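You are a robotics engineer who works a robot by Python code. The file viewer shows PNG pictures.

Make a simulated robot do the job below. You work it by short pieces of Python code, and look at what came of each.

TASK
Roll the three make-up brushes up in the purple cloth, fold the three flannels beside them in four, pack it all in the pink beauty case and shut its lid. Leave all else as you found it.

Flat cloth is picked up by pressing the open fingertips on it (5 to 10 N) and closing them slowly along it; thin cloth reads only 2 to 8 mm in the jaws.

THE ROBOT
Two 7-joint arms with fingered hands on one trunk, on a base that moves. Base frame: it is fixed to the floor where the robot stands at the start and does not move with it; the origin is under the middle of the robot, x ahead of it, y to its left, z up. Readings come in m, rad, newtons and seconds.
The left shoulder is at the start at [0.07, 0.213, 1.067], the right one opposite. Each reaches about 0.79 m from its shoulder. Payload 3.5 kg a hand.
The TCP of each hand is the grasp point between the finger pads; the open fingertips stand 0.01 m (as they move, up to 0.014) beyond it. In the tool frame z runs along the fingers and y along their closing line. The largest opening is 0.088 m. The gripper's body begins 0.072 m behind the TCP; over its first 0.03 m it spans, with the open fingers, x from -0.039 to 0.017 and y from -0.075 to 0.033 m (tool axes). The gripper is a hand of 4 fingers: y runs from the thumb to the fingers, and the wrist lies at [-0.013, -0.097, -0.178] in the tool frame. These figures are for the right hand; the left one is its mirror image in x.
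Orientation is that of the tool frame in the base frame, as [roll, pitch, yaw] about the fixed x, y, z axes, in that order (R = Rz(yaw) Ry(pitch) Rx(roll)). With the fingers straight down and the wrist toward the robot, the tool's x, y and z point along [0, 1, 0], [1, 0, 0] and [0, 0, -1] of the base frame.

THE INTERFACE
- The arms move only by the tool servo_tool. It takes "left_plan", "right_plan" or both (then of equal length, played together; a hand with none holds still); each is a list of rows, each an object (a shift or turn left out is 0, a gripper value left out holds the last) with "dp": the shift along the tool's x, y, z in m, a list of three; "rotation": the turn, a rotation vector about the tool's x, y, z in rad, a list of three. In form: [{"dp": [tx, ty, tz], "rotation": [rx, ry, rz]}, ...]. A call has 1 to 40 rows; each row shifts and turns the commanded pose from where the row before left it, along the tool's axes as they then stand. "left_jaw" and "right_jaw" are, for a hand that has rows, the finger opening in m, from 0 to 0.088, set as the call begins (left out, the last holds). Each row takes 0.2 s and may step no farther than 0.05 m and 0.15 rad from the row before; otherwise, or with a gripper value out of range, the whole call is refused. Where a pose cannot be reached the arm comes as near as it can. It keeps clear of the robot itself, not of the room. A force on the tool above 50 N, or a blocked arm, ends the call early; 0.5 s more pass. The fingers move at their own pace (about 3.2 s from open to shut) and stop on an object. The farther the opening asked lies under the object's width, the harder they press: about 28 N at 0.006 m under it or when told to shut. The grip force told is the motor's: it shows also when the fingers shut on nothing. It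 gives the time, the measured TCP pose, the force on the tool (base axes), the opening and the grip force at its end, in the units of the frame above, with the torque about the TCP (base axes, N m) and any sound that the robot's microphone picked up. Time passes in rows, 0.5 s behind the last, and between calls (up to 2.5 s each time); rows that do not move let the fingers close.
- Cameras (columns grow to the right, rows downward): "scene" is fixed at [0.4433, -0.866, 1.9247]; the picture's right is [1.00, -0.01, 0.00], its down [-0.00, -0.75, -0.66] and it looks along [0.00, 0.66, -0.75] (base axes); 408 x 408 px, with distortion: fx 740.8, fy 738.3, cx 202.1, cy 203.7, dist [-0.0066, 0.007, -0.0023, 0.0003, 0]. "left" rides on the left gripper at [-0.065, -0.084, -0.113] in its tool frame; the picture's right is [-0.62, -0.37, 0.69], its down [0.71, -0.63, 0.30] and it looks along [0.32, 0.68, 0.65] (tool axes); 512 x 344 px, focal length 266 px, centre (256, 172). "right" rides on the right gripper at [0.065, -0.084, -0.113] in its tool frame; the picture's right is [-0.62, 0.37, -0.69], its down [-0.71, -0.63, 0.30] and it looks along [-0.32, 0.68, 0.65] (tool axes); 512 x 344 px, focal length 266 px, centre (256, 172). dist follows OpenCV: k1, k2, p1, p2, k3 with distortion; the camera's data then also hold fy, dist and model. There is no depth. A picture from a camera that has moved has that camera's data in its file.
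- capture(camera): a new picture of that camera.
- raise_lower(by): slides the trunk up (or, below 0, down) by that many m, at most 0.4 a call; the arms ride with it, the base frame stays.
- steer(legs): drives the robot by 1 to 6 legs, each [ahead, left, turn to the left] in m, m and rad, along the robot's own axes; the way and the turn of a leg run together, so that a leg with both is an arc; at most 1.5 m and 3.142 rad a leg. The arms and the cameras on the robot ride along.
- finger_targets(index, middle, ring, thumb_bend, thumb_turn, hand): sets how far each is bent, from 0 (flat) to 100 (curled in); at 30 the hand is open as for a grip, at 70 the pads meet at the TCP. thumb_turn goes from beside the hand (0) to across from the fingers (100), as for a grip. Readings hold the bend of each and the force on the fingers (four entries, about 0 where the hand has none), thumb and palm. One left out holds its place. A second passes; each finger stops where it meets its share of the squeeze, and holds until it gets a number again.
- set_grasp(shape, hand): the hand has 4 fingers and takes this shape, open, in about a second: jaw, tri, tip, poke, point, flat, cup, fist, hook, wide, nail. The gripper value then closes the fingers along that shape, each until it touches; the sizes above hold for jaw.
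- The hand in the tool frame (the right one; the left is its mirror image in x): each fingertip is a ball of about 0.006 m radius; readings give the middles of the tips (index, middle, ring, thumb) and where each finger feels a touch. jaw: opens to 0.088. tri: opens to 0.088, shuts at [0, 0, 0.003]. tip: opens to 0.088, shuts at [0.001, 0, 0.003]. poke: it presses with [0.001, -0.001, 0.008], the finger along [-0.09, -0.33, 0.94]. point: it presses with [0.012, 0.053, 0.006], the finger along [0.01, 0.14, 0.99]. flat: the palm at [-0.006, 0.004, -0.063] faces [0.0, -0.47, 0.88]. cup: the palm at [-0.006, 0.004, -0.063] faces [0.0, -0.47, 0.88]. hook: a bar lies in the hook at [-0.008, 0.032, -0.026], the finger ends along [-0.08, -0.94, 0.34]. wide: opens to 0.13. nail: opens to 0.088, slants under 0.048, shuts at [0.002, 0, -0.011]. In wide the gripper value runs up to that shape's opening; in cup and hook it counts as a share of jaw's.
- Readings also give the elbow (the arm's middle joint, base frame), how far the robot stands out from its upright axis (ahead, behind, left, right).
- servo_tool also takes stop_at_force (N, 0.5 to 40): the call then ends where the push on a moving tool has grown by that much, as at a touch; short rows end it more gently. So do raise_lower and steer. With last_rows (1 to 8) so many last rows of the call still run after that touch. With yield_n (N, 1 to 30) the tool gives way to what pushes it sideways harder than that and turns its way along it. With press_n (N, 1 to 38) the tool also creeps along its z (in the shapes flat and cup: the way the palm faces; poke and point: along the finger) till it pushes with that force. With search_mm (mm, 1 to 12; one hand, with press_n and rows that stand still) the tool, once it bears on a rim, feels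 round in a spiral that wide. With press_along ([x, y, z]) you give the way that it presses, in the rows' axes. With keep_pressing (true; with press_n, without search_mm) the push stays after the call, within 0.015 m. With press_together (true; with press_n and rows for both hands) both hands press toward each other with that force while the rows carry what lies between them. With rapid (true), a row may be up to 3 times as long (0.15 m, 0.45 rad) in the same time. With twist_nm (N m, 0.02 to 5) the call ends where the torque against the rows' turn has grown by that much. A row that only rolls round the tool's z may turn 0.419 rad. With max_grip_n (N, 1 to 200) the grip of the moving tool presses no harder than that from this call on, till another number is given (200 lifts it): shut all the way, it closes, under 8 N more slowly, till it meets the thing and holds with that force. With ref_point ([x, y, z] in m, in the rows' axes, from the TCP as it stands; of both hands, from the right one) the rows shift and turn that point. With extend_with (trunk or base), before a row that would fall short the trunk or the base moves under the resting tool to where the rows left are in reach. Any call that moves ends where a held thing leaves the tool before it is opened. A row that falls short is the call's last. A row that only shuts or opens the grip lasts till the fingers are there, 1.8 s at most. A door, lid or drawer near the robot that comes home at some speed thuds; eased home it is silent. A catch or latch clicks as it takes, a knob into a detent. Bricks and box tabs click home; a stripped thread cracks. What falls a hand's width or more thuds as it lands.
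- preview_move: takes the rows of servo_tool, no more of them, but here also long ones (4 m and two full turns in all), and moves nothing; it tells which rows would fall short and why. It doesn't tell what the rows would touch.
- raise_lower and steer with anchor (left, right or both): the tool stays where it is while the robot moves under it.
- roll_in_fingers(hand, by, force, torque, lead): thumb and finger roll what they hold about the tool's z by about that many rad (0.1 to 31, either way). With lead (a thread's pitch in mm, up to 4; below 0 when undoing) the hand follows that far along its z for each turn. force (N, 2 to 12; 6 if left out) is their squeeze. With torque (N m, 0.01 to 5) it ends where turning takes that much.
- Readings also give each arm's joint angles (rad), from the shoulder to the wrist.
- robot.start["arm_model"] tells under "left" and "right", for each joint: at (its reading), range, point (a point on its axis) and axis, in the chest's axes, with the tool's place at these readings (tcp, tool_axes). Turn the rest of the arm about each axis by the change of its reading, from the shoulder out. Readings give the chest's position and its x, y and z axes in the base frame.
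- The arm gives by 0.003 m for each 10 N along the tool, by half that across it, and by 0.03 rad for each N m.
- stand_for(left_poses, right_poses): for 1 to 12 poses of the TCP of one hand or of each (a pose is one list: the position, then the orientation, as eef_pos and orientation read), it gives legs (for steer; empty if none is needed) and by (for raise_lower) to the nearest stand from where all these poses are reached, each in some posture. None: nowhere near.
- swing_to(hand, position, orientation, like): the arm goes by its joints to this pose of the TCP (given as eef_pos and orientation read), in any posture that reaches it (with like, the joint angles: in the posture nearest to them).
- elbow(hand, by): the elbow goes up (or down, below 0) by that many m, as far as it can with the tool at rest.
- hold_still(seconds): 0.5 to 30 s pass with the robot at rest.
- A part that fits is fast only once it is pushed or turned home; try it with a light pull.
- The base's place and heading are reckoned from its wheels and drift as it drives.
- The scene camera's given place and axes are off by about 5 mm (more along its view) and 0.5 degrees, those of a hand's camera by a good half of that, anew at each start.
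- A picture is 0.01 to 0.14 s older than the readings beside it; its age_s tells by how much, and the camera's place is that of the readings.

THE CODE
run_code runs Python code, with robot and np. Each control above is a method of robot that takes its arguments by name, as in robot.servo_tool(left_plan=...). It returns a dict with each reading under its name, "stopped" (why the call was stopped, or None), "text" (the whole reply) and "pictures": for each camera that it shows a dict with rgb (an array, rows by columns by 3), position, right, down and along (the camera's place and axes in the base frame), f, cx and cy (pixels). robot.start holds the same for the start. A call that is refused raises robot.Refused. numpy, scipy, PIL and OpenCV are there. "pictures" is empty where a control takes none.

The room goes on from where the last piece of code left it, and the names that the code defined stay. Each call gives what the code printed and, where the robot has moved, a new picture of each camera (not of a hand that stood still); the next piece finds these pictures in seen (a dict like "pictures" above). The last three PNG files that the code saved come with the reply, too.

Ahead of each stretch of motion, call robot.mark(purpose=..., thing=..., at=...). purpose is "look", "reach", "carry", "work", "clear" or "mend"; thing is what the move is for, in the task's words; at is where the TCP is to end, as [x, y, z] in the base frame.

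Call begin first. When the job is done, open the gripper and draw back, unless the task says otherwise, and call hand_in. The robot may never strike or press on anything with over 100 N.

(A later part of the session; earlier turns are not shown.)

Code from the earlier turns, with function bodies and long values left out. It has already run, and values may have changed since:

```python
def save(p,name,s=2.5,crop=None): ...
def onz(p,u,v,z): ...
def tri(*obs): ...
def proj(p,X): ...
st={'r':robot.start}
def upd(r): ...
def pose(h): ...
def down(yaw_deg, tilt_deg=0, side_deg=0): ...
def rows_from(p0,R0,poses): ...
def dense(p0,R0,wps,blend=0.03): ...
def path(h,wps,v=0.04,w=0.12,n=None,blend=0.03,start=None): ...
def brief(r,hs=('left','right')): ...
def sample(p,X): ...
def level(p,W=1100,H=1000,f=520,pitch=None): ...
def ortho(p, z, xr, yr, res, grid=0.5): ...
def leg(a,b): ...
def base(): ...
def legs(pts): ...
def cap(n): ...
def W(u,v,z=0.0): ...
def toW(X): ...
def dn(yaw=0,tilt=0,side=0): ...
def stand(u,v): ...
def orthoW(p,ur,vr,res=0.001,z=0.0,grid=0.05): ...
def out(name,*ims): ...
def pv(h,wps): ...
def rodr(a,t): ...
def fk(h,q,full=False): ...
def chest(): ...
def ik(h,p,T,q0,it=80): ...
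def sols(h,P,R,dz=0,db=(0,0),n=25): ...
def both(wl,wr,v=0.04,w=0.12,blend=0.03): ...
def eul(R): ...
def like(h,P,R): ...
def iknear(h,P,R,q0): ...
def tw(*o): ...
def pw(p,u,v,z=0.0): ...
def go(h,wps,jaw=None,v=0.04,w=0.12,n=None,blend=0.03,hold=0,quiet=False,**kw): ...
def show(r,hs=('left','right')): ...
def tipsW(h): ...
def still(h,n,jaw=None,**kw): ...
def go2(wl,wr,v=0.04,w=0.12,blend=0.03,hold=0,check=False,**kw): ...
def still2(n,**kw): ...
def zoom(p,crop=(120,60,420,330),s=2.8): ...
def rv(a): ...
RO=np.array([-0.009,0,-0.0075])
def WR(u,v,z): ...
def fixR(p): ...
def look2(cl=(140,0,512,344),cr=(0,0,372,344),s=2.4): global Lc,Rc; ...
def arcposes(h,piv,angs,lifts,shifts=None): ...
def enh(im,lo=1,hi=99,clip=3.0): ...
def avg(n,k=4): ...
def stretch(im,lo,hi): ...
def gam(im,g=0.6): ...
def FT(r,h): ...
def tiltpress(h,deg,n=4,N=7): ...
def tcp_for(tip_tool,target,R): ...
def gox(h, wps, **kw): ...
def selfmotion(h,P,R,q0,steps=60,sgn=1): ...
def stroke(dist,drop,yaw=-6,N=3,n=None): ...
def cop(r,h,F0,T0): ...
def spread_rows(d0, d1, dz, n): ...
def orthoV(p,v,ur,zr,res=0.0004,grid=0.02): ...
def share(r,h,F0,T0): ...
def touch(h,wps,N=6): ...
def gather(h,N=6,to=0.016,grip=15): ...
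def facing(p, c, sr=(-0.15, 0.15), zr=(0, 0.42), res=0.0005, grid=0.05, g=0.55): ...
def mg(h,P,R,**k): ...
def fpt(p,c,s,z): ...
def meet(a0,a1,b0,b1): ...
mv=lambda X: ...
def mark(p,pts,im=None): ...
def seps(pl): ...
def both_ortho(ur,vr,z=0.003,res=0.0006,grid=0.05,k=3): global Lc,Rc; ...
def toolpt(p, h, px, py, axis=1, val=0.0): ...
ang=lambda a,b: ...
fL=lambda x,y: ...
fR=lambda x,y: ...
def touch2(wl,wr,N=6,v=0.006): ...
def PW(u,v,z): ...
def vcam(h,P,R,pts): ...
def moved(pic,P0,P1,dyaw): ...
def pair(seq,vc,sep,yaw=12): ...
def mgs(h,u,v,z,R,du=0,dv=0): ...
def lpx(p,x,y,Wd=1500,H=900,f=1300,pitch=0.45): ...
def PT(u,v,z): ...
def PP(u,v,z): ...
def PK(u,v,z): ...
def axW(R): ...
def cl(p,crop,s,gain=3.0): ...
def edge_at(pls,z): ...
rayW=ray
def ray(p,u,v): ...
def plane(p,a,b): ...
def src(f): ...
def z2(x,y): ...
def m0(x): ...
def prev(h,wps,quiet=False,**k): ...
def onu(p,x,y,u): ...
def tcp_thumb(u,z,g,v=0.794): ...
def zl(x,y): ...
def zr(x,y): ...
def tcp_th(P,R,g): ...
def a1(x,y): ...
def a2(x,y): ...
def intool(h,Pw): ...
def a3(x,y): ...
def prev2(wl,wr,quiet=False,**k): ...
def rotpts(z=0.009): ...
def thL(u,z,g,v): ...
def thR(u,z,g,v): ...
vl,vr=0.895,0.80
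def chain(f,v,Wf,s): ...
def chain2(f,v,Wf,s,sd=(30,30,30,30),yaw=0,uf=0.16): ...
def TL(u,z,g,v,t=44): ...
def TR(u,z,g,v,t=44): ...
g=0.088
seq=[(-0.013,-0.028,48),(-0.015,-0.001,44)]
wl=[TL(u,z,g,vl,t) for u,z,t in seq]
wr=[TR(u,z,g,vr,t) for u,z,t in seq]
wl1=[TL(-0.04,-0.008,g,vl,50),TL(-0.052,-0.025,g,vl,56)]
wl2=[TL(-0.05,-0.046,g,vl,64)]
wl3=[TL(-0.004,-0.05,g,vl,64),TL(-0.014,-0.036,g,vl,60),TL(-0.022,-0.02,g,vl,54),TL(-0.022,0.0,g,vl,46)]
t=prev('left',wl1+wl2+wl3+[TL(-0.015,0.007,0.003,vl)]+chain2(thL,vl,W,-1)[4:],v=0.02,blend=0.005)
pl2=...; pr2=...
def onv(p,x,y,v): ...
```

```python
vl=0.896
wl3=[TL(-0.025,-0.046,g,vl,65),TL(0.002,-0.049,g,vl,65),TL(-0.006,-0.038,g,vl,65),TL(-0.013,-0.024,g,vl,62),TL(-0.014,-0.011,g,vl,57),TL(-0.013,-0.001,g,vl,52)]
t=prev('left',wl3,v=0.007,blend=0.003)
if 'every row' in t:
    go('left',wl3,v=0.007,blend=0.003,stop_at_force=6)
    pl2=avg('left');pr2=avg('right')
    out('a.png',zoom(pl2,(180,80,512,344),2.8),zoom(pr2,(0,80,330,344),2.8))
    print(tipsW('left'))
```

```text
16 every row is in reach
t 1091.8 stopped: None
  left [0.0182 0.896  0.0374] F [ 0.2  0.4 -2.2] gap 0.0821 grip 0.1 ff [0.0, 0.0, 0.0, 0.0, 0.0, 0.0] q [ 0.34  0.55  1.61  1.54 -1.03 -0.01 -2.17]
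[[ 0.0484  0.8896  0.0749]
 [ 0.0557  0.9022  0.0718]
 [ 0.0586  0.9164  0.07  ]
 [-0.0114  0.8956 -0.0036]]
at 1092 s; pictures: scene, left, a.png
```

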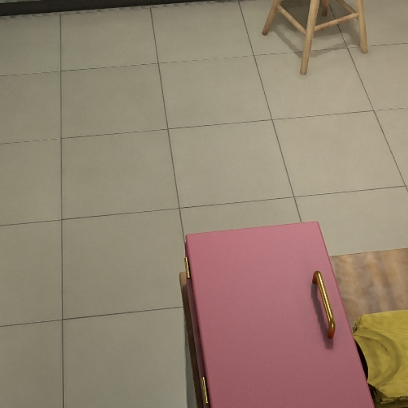

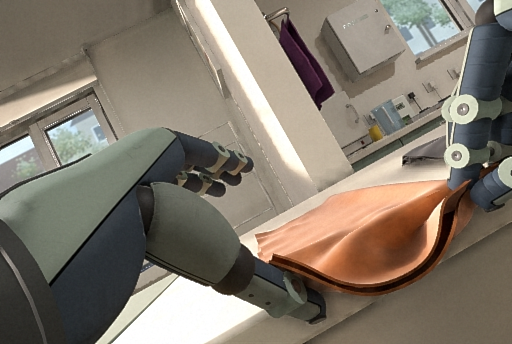

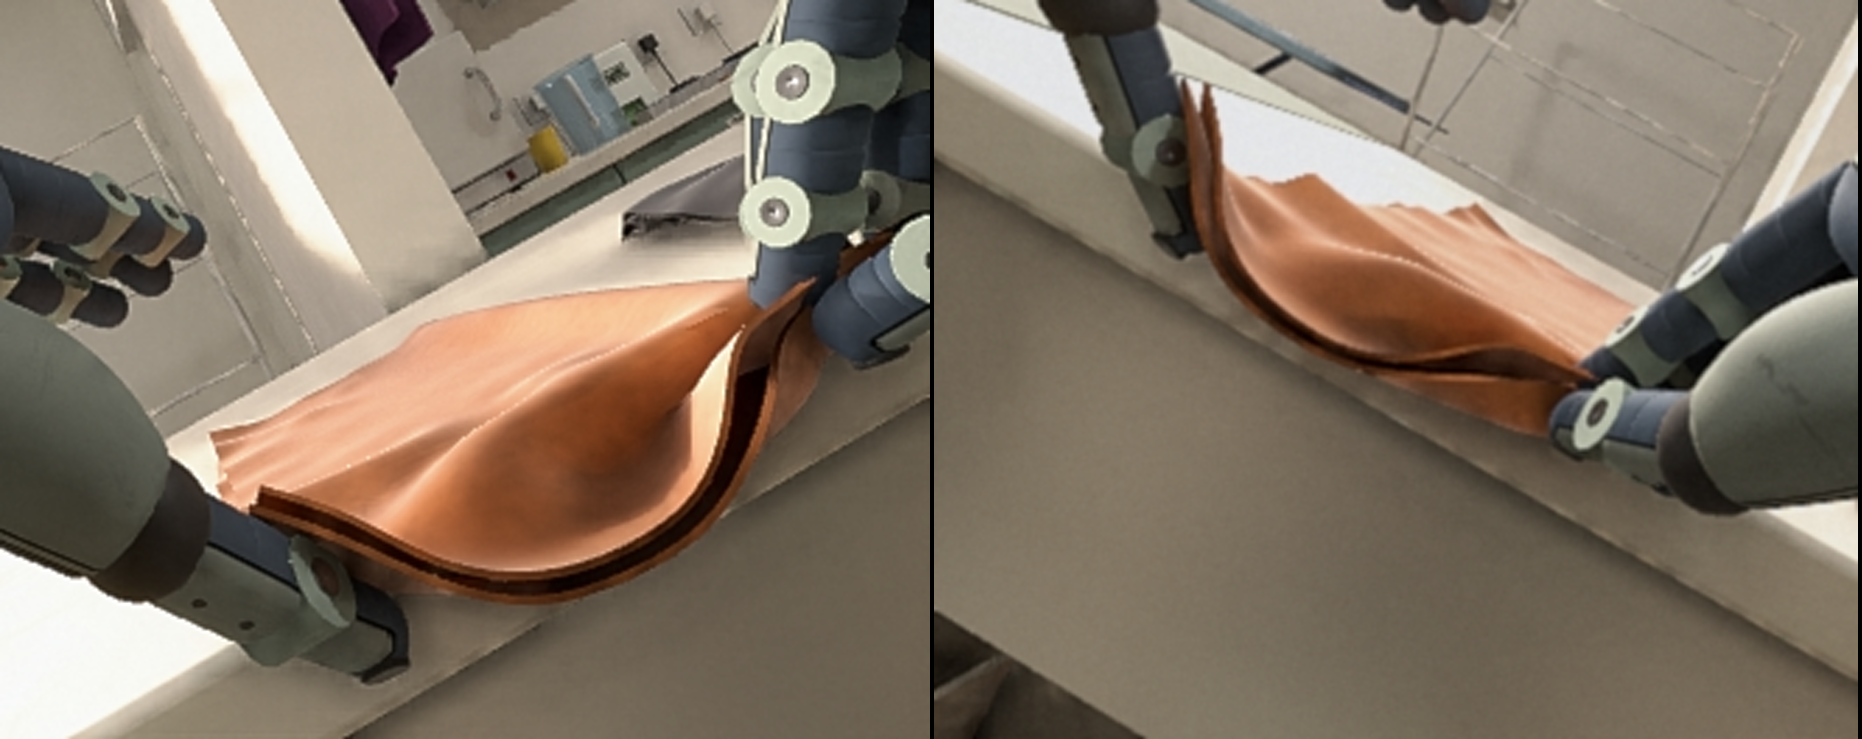

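```python
robot.mark(purpose='reach',thing='orange flannel',at=list(TL(-0.014,0.007,0.003,vl)[0]))
go('left',[TL(-0.017,0.001,0.035,vl,48)],n=9,jaw=0.035,max_grip_n=11)
go('left',[TL(-0.015,0.007,0.003,vl,44)],n=7,hold=4,jaw=0,max_grip_n=11)
pl2=avg('left');pr2=avg('right')
out('a.png',zoom(pl2,(180,80,512,344),2.8),zoom(pr2,(0,80,330,344),2.8))
print(tipsW('left'))
```

```text
t 1093.8 stopped: None
  left [-0.001   0.8961  0.0188] F [ 0.2  0.5 -2. ] gap 0.0338 grip 0.0 ff [0.0, 0.0, 0.0, 0.0, 0.0, 0.1] q [ 0.32  0.56  1.59  1.56 -1.03  0.03 -2.15]
t 1096.4 stopped: None
  left [-0.0093  0.8959  0.0127] F [ 0.1  0.3 -1.7] gap 0.0 grip 11.3 ff [0.1, 0.1, 0.0, 0.0, 0.1, 0.0] q [ 0.32  0.59  1.58  1.61 -1.    0.1  -2.14]
[[-0.005   0.8901  0.015 ]
 [-0.0002  0.9021  0.0094]
 [-0.0017  0.9155  0.0032]
 [-0.0112  0.895   0.0049]]
at 1097 s; pictures: scene, left, a.png
```

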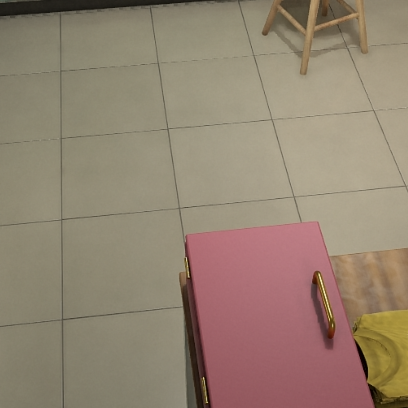

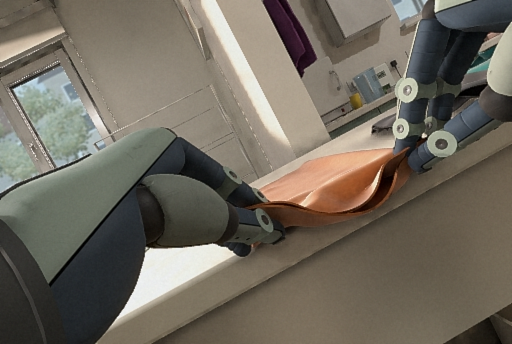

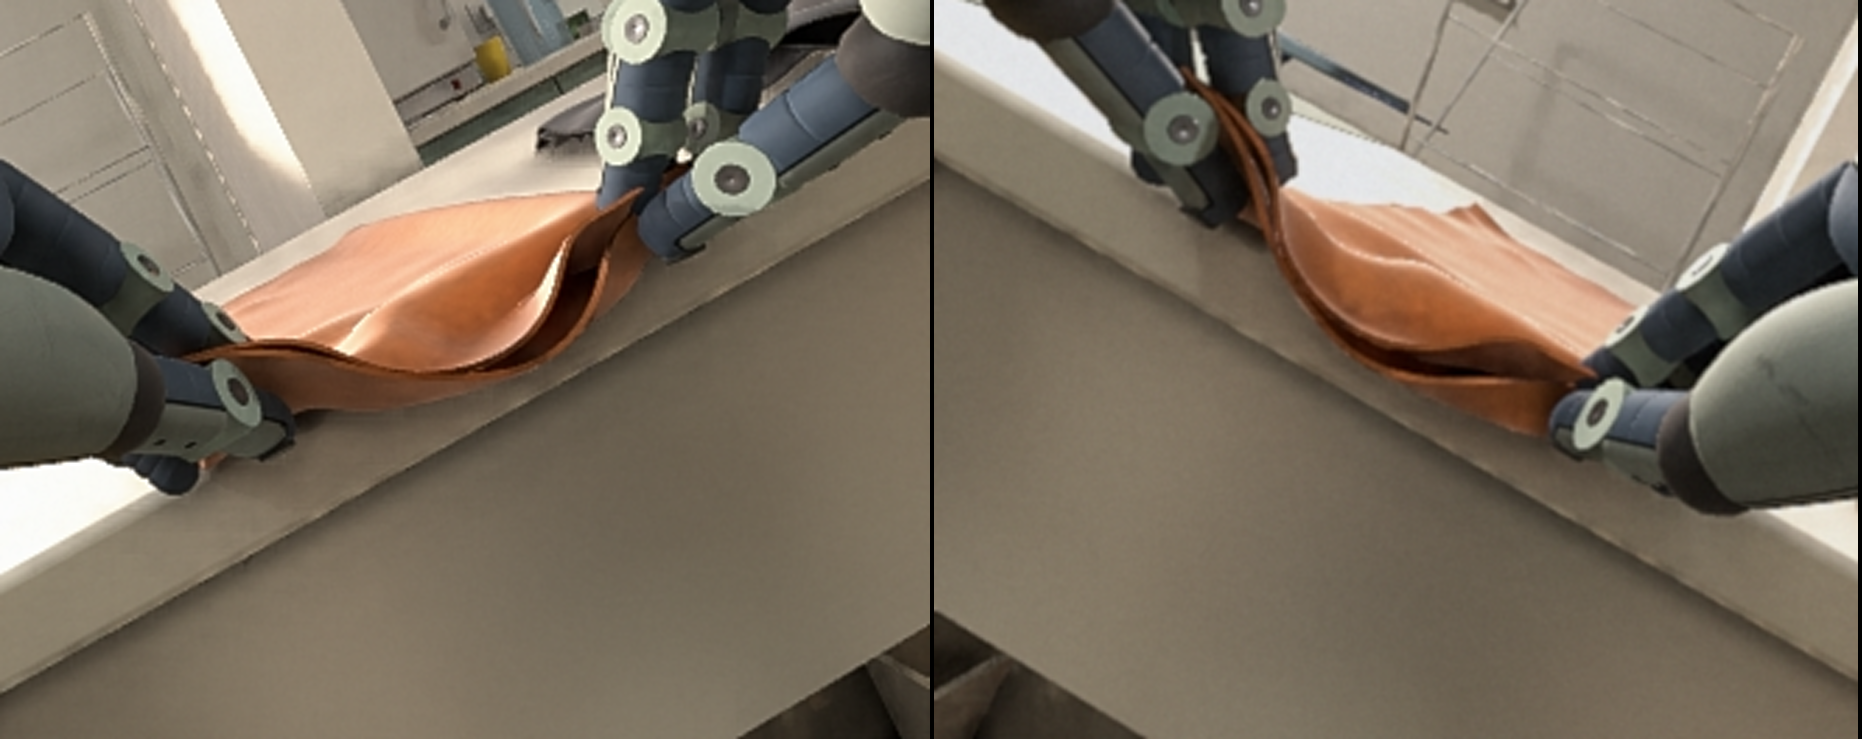

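```python
def pr_(seq,vl,vr,du=0.0):
    return [(W(u+du,vl,z),dn(0,t,-s)) for u,z,t,s in seq],[(WR(u,vr,z),dn(0,t,s)) for u,z,t,s in seq]
up=[(-0.008,0.06,42,30),(0.0,0.14,28,28),(0.05,0.145,10,26),(0.11,0.10,-12,24)]
for uf,tf in ((0.15,-20),(0.15,-30),(0.15,-38),(0.165,-25),(0.14,-35)):
    a,b=pr_(up+[(uf,0.028,tf,22)],0.899,0.797)
    print(uf,tf,prev2(a,b,v=0.03,quiet=True)[:200])
```

```text
0.15 -20 every row is in reach
0.15 -30 every row is in reach
0.15 -38 left hand would fall short: row 16 (row 16: the arm is stretched; short by 0.003 m and 0.017 rad; the last pose is in reach with the trunk moved by -0.05 m; with extend_with the robot looks for a plac
0.165 -25 every row is in reach
0.14 -35 every row is in reach
at 1097 s; pictures: scene
```

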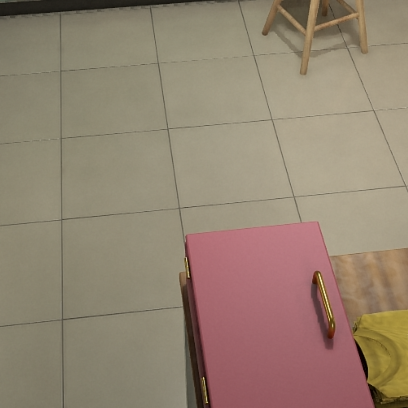

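```python
wl=[(W(-0.010,0.898,0.055),dn(0,42,-30)),(W(-0.003,0.899,0.132),dn(0,28,-28)),(W(0.035,0.899,0.135),dn(0,13,-26))]
wr=[(WR(-0.013,0.798,0.06),dn(0,42,30)),(WR(-0.003,0.797,0.143),dn(0,28,28)),(WR(0.037,0.797,0.146),dn(0,13,26))]
robot.mark(purpose='work',thing='orange flannel',at=list(wl[-1][0]))
go2(wl,wr,v=0.014,blend=0.02,check=True)
pl2=avg('left');pr2=avg('right')
out('a.png',zoom(pl2,(0,0,512,344),1.9),zoom(pr2,(0,0,512,344),1.9))
out('b.png',orthoW(pl2,(-0.05,0.3),(0.7,1.0),0.0006,0.004),orthoW(pr2,(-0.05,0.3),(0.7,1.0),0.0006,0.004))
```

```text
t 1100.3 stopped: None
  left [0.0353 0.8994 0.1342] F [-0.1 -0.1 -1.7] gap 0.0 grip 10.7 ff [0.0, 0.0, 0.0, 0.1, 0.1, 0.0] q [ 0.79  0.81  1.91  2.13  0.31  0.94 -1.21]
  right [0.0282 0.7974 0.139 ] F [0.6 0.9 0.8] gap 0.0 grip 11.1 ff [0.0, 0.0, 0.1, 0.0, 0.0, 0.1] q [ 1.14  0.86  1.5   2.18  0.22  0.95 -1.01]
at 1100 s; pictures: scene, right, left, a.png, b.png
```

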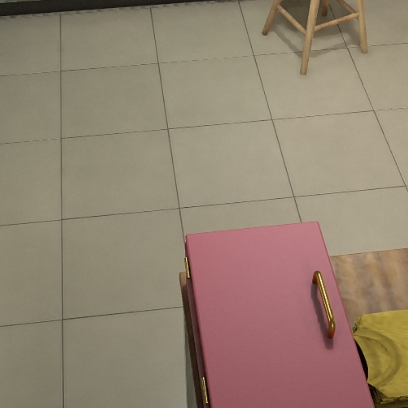

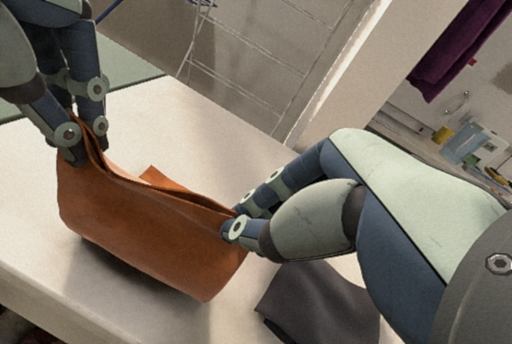

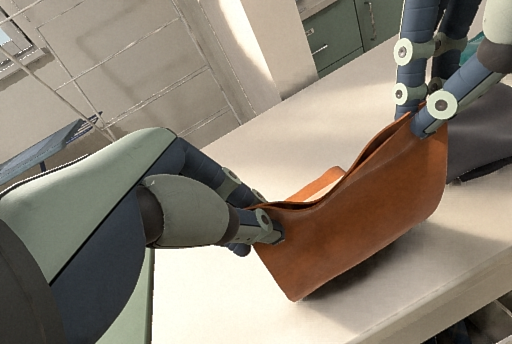

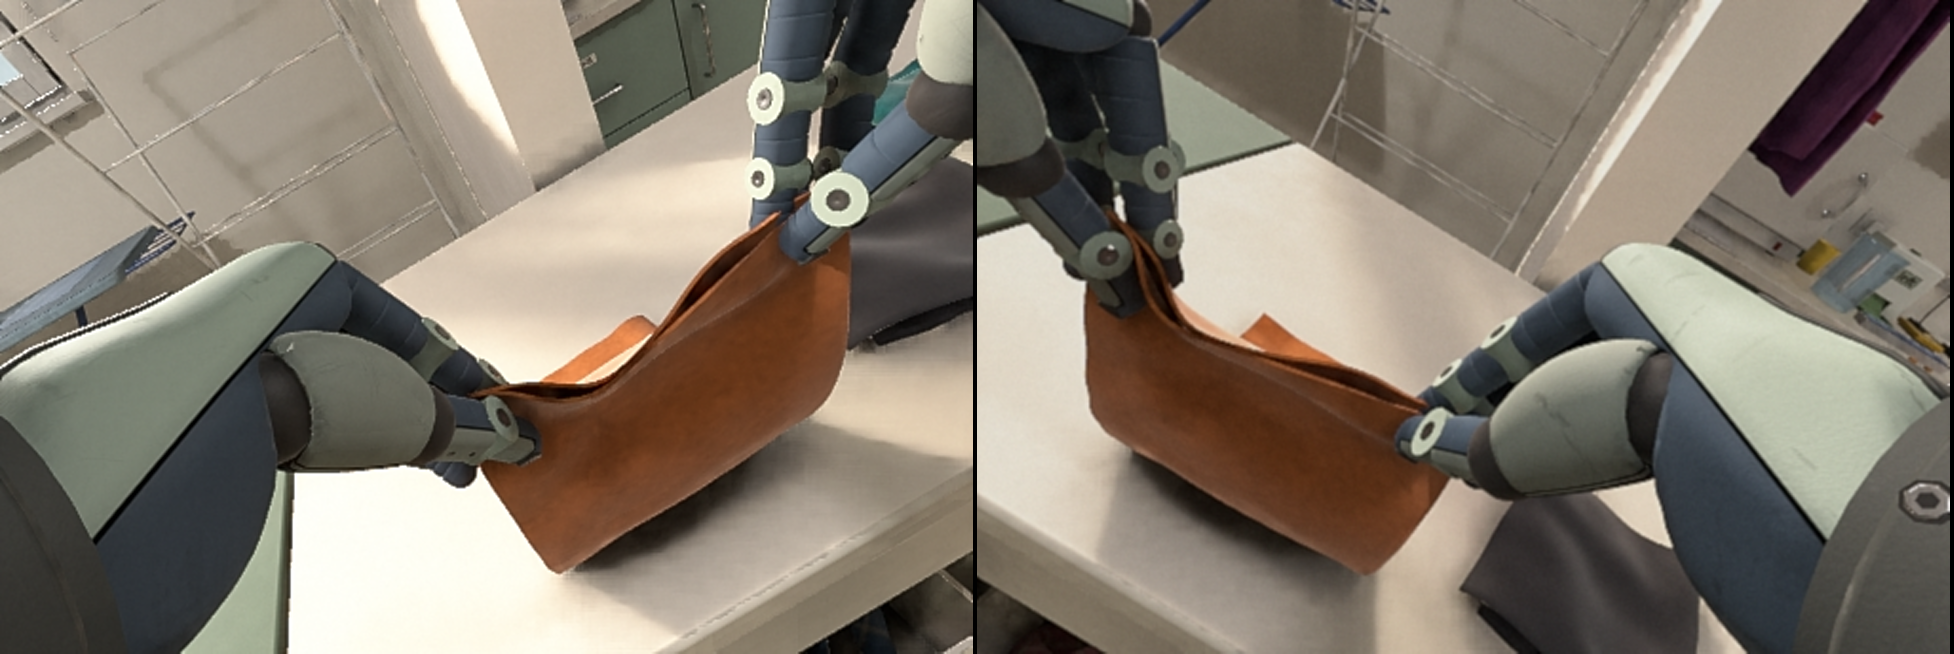

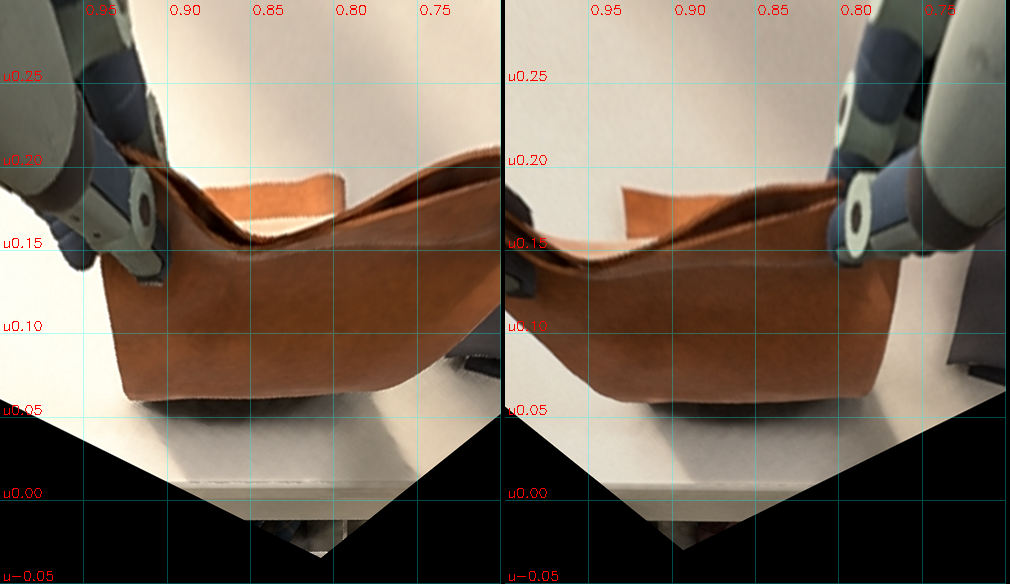

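```python
wl=[(W(0.085,0.902,0.118),dn(0,-2,-25)),(W(0.135,0.905,0.072),dn(0,-18,-23))]
wr=[(WR(0.092,0.80,0.127),dn(0,-2,25)),(WR(0.146,0.804,0.077),dn(0,-18,23))]
print(prev2(wl+[(W(0.162,0.906,0.026),dn(0,-24,-22))],wr+[(WR(0.174,0.805,0.028),dn(0,-24,22))],v=0.02,quiet=True)[:200])
robot.mark(purpose='work',thing='orange flannel',at=list(wl[-1][0]))
go2(wl,wr,v=0.016,blend=0.02,check=True)
pl2=avg('left');pr2=avg('right')
out('a.png',zoom(pl2,(0,0,512,344),1.9),zoom(pr2,(0,0,512,344),1.9))
out('b.png',orthoW(pl2,(-0.05,0.3),(0.7,1.0),0.0006,0.006),orthoW(pr2,(-0.05,0.3),(0.7,1.0),0.0006,0.006))
```

```text
every row is in reach
t 1102.7 stopped: None
  left [0.1352 0.9056 0.0705] F [-0.1 -0.4 -1.5] gap 0.0 grip 11.5 ff [0.1, 0.1, 0.0, 0.1, 0.0, 0.1] q [ 1.12  0.38  1.98  1.14  1.06  0.39 -0.94]
  right [0.1374 0.8042 0.0684] F [0.2 0.7 0.9] gap 0.0 grip 10.7 ff [0.0, 0.1, 0.0, 0.1, 0.0, 0.1] q [ 1.3   0.39  1.58  1.17  0.89  0.19 -0.71]
at 1103 s; pictures: scene, right, left, a.png, b.png
```

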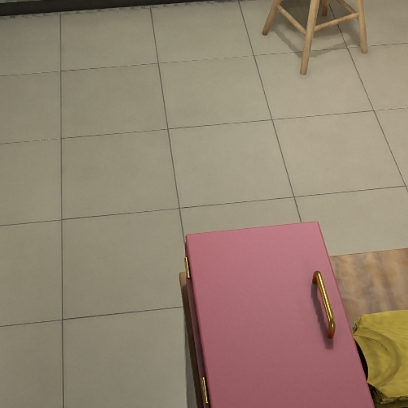

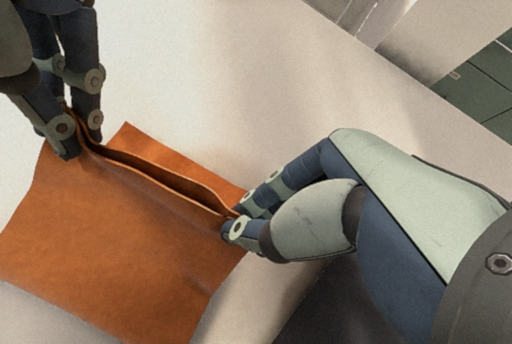

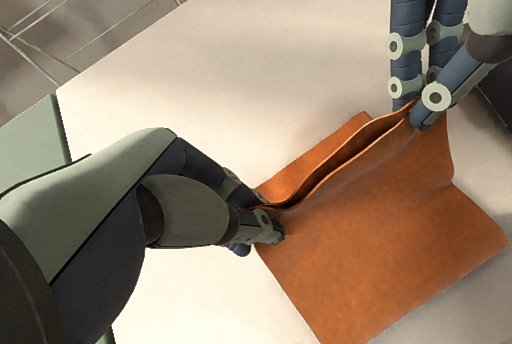

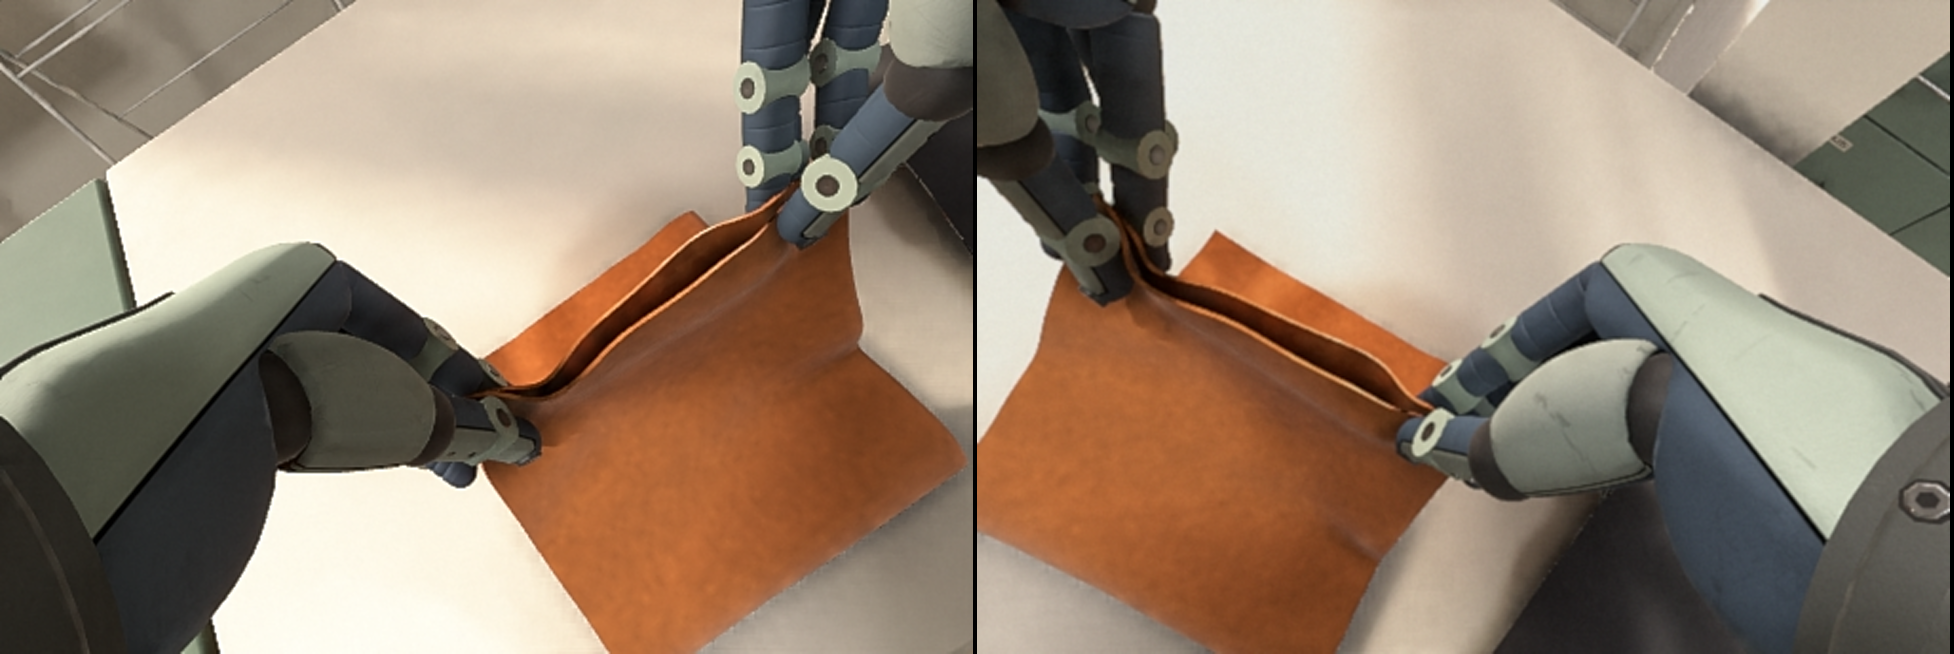

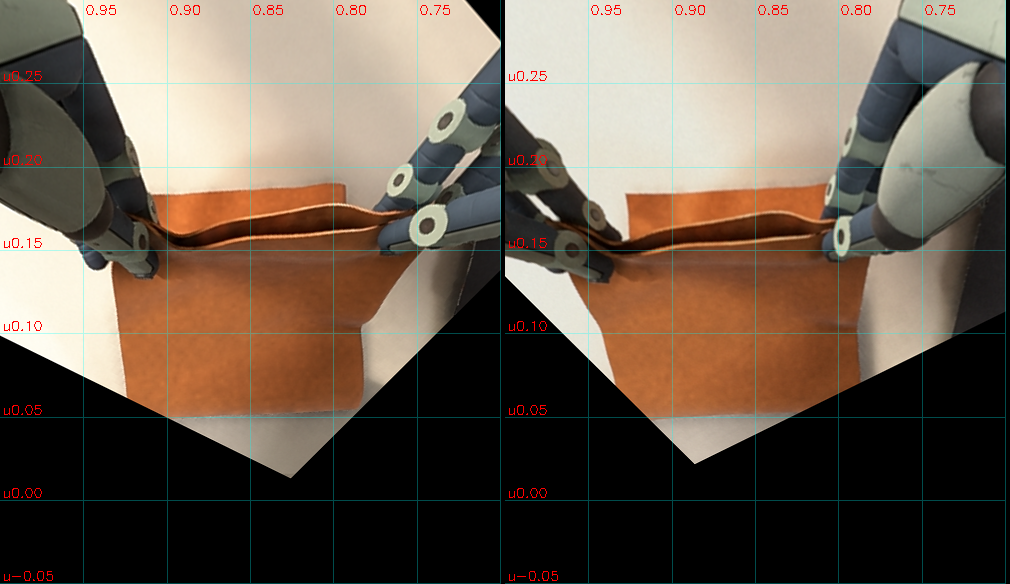

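```python
wl=[(W(0.155,0.908,0.046),dn(0,-23,-22)),(W(0.163,0.908,0.026),dn(0,-25,-21))]
wr=[(WR(0.168,0.806,0.049),dn(0,-23,22)),(WR(0.177,0.806,0.029),dn(0,-25,21))]
robot.mark(purpose='work',thing='orange flannel',at=list(wl[-1][0]))
go2(wl,wr,v=0.01,blend=0.01,check=True)
pl2=avg('left');pr2=avg('right')
out('a.png',zoom(pl2,(0,0,512,344),1.9),zoom(pr2,(0,0,512,344),1.9))
print(tipsW('left'),tipsW('right')-RO)
out('b.png',orthoW(pl2,(-0.05,0.3),(0.7,1.0),0.0006,0.01),orthoW(pr2,(-0.05,0.3),(0.7,1.0),0.0006,0.01))
```

```text
t 1105.0 stopped: None
  left [0.1655 0.907  0.026 ] F [ 0.2 -0.1 -1.4] gap 0.0 grip 11.4 ff [0.0, 0.0, 0.0, 0.0, 0.0, 0.1] q [ 1.3  -0.03  1.38  0.29  0.92 -0.27 -0.96]
  right [0.1705 0.8072 0.0212] F [0.1 0.7 0.9] gap 0.0 grip 10.9 ff [0.0, 0.0, 0.0, 0.1, 0.0, 0.1] q [ 1.3  -0.1   1.08  0.25  0.78 -0.48 -0.72]
[[0.1704 0.9034 0.02  ]
 [0.1669 0.9132 0.0169]
 [0.1606 0.9282 0.0184]
 [0.1575 0.9068 0.0249]] [[0.1815 0.8101 0.0251]
 [0.1796 0.8    0.0208]
 [0.1744 0.7858 0.0211]
 [0.1715 0.8069 0.0289]]
at 1105 s; pictures: scene, right, left, a.png, b.png
```

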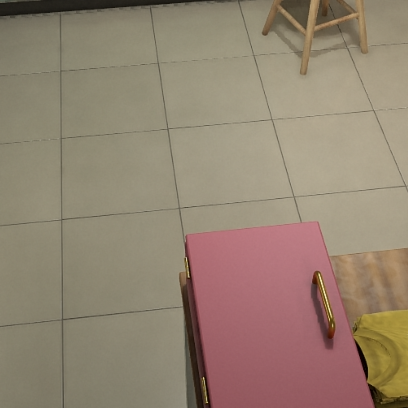

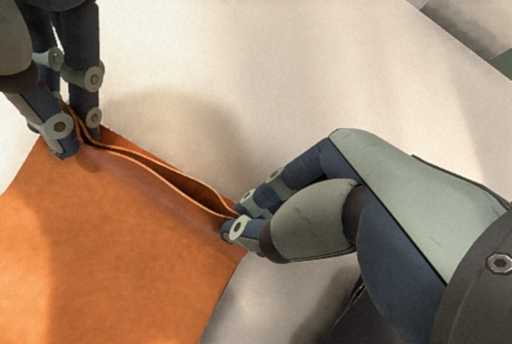

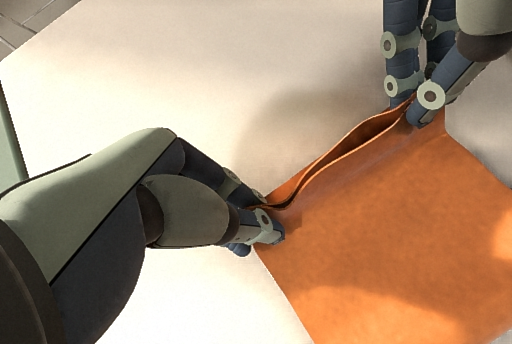

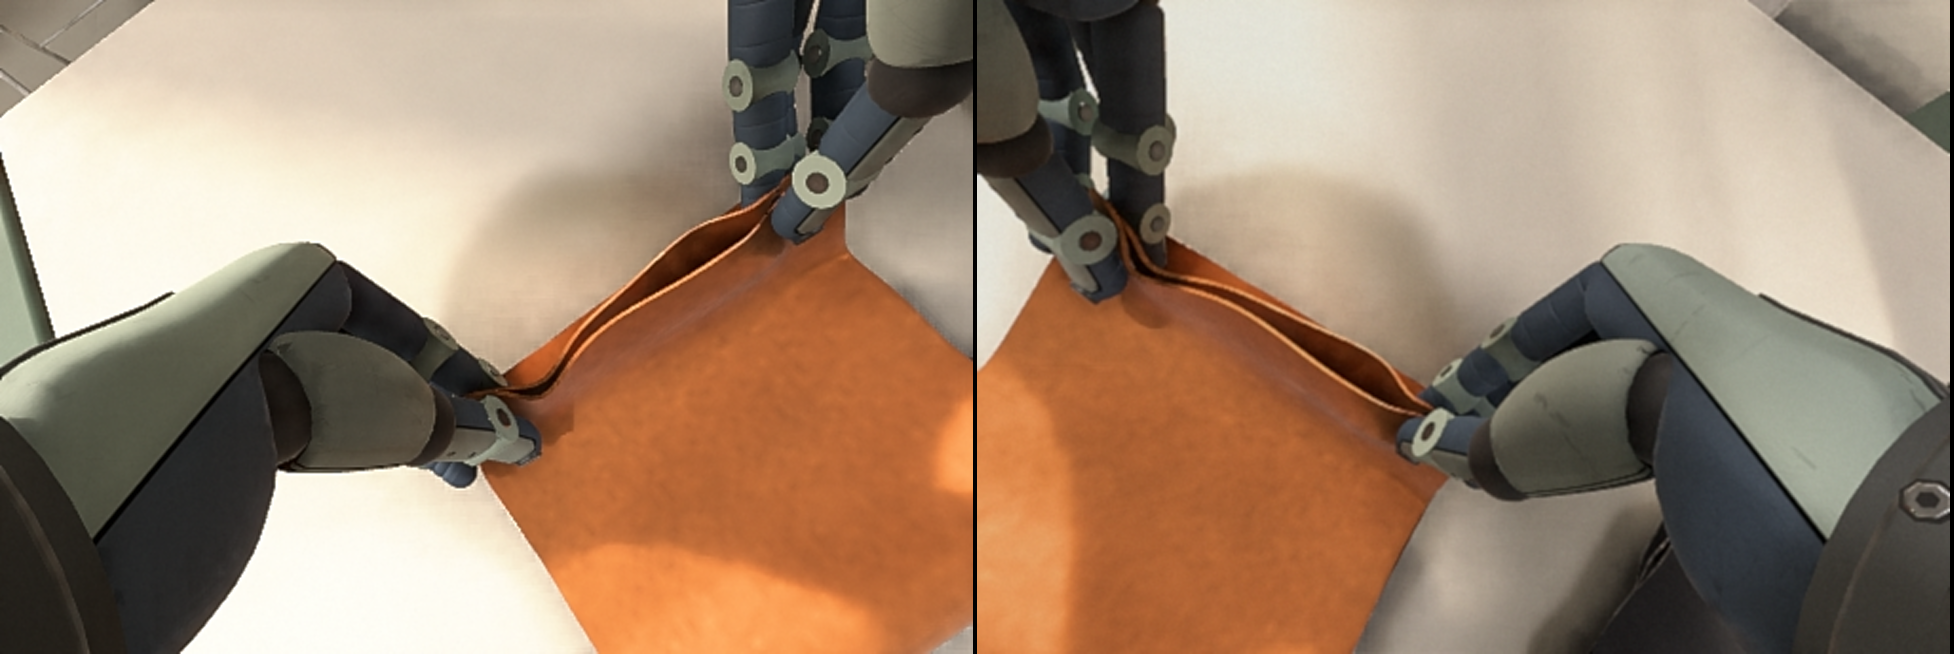

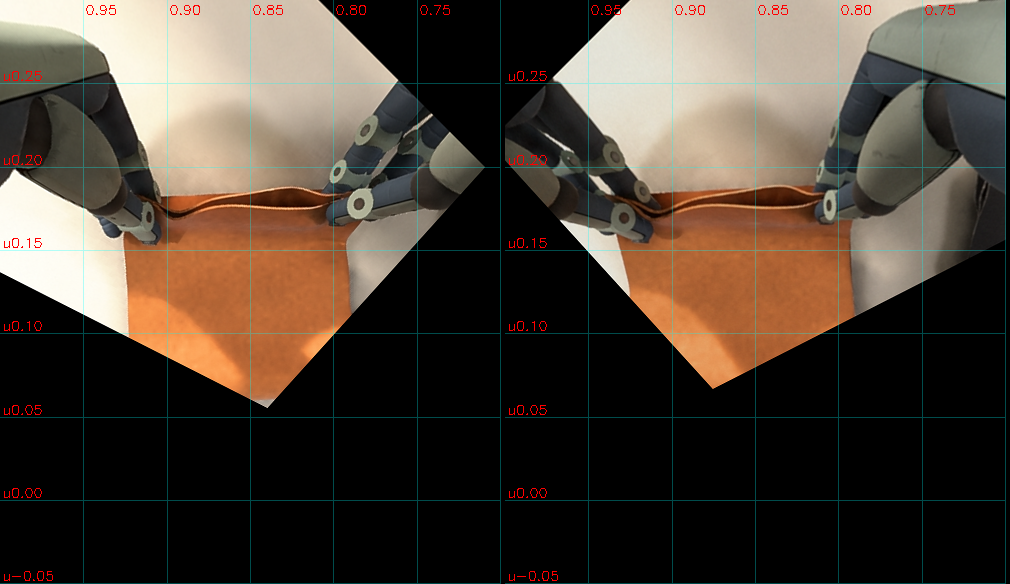

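```python
wl=[(W(0.172,0.908,0.029),dn(0,-15,-21)),(W(0.186,0.908,0.034),dn(0,-5,-21))]
wr=[(WR(0.184,0.806,0.031),dn(0,-15,21)),(WR(0.195,0.806,0.035),dn(0,-5,21))]
wl2=[(W(0.195,0.908,0.055),dn(0,0,-21)),(W(0.16,0.906,0.10),dn(0,3,-21))]
wr2=[(WR(0.2,0.806,0.055),dn(0,0,21)),(WR(0.16,0.806,0.10),dn(0,3,21))]
t=prev2(wl+wl2,wr+wr2,v=0.02)
if 'every row' in t:
    robot.mark(purpose='clear',thing='orange flannel',at=list(wl2[-1][0]))
    r=upd(robot.servo_tool(left_plan=path('left',wl,n=8),right_plan=path('right',wr,n=8),left_jaw=0.045,right_jaw=0.045));show(r)
    if r['stopped']: 
        r=upd(robot.servo_tool(left_plan=path('left',wl[1:],n=6),right_plan=path('right',wr[1:],n=6),left_jaw=0.045,right_jaw=0.045));show(r)
    pl2=avg('left');pr2=avg('right')
    out('a.png',zoom(pl2,(0,0,512,344),1.9),zoom(pr2,(0,0,512,344),1.9))
    out('b.png',orthoW(pl2,(-0.05,0.3),(0.7,1.0),0.0006,0.01),orthoW(pr2,(-0.05,0.3),(0.7,1.0),0.0006,0.01))
```

```text
every row is in reach
t 1108.0 stopped: None
  left [0.1823 0.9083 0.0356] F [ 0.   0.2 -1.4] gap 0.0448 grip 0.0 ff [0.1, 0.0, 0.1, 0.0, 0.0, 0.0] q [ 1.22  0.36  1.52  1.06  0.59  0.27 -0.92]
  right [0.1836 0.8051 0.0285] F [0.3 0.7 0.6] gap 0.0454 grip 0.1 ff [0.0, 0.0, 0.1, 0.0, 0.0, 0.0] q [ 1.28  0.31  1.37  1.03  0.53  0.23 -0.81]
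at 1108 s; pictures: scene, right, left, a.png, b.png
```

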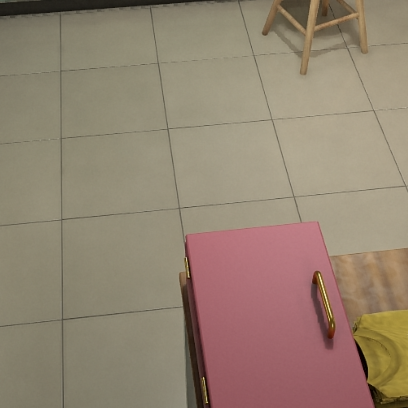

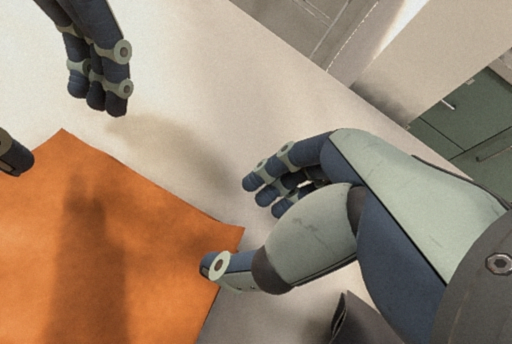

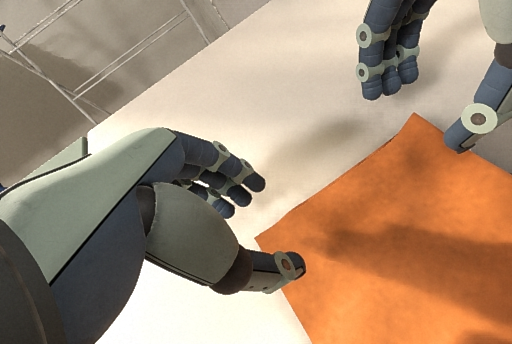

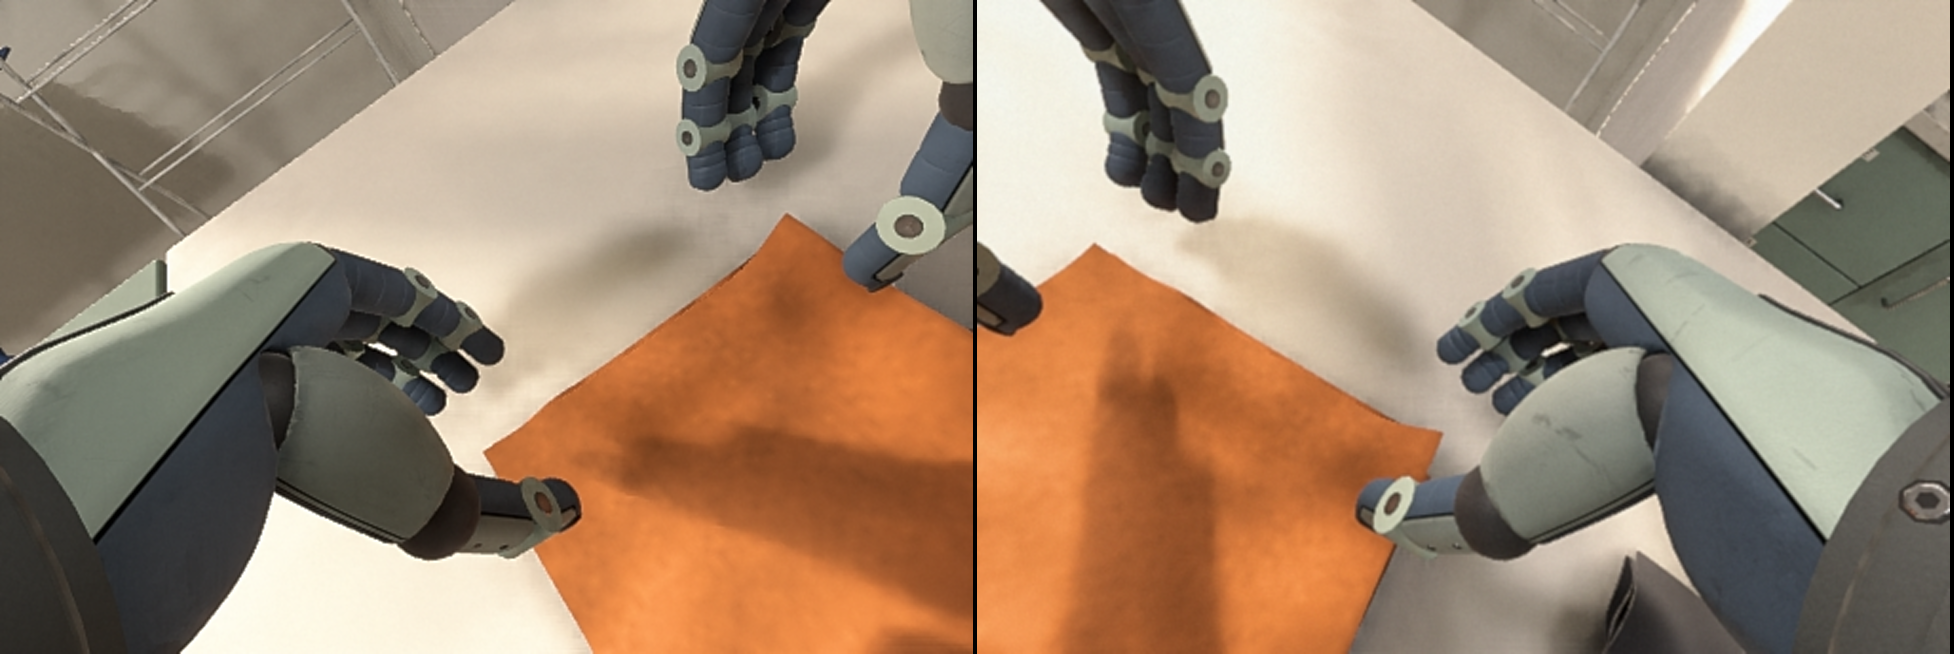

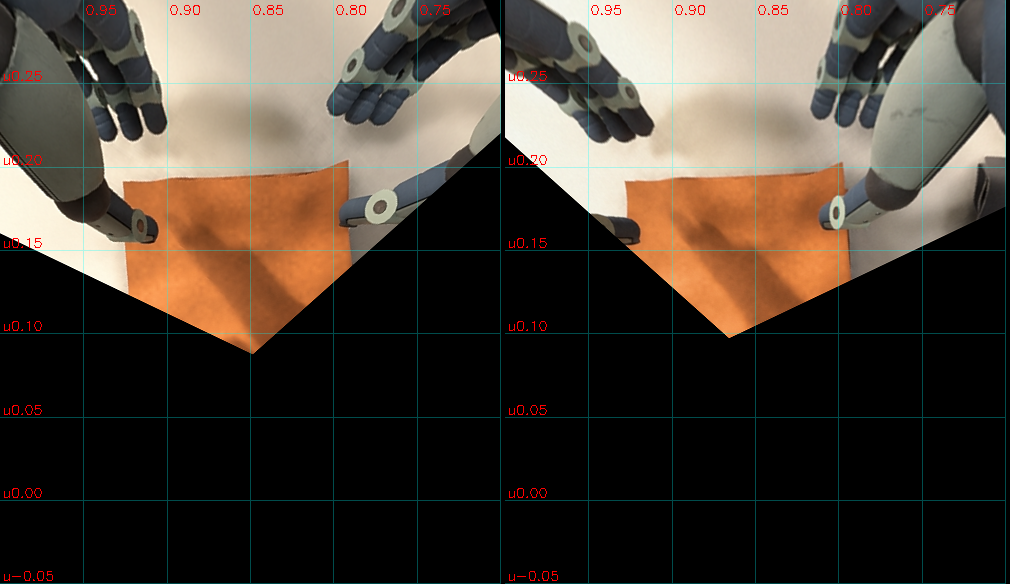

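```python
wl=[(W(0.175,0.915,0.08),dn(0,-2,-21)),(W(0.06,0.99,0.22),dn(0,8,-18))]
wr=[(WR(0.18,0.80,0.08),dn(0,-2,21)),(WR(0.06,0.76,0.22),dn(0,8,15))]
robot.mark(purpose='clear',thing='orange flannel',at=list(wl[-1][0]))
go2(wl,wr,v=0.035,check=True)
pl2=avg('left');pr2=avg('right')
out('a.png',zoom(pl2,(0,0,512,344),1.9),zoom(pr2,(0,0,512,344),1.9))
out('b.png',orthoW(pl2,(-0.05,0.4),(0.3,1.0),0.0008,0.01),orthoW(pr2,(-0.05,0.4),(0.6,1.0),0.0008,0.01))
for p in [(0.627,-0.187,0.96),(0.641,-0.283,0.96),(0.421,-0.09,0.96),(0.646,-0.061,0.96),(0.69,-0.397,0.96),(0.465,-0.425,0.96)]: print(toW(p))
print(st['r']['stands out'],st['r']['trunk travel left (down, up)'])
```

```text
t 1110.8 stopped: None
  left [0.0602 0.9905 0.2204] F [ 0.1  0.2 -1.6] gap 0.0448 grip 0.0 ff [0.1, 0.0, 0.1, 0.0, 0.0, 0.1] q [ 1.45  0.98  1.69  2.17  0.97  0.62 -0.54]
  right [0.0496 0.7597 0.2129] F [0.3 0.4 0.6] gap 0.0454 grip 0.0 ff [0.0, 0.0, 0.1, 0.0, 0.0, 0.0] q [ 1.61  0.76  1.51  2.18  1.1   0.73 -0.24]
[ 0.1612 -0.2401  0.117 ]
[ 0.1593 -0.1431  0.117 ]
[ 0.3534 -0.3621  0.117 ]
[ 0.1265 -0.3627  0.117 ]
[ 0.125  -0.0239  0.117 ]
[ 0.3517 -0.0243  0.117 ]
[0.56, 0.26, 0.51, 0.46] [-0.84, 0.0]
at 1111 s; pictures: scene, right, left, a.png, b.png
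```

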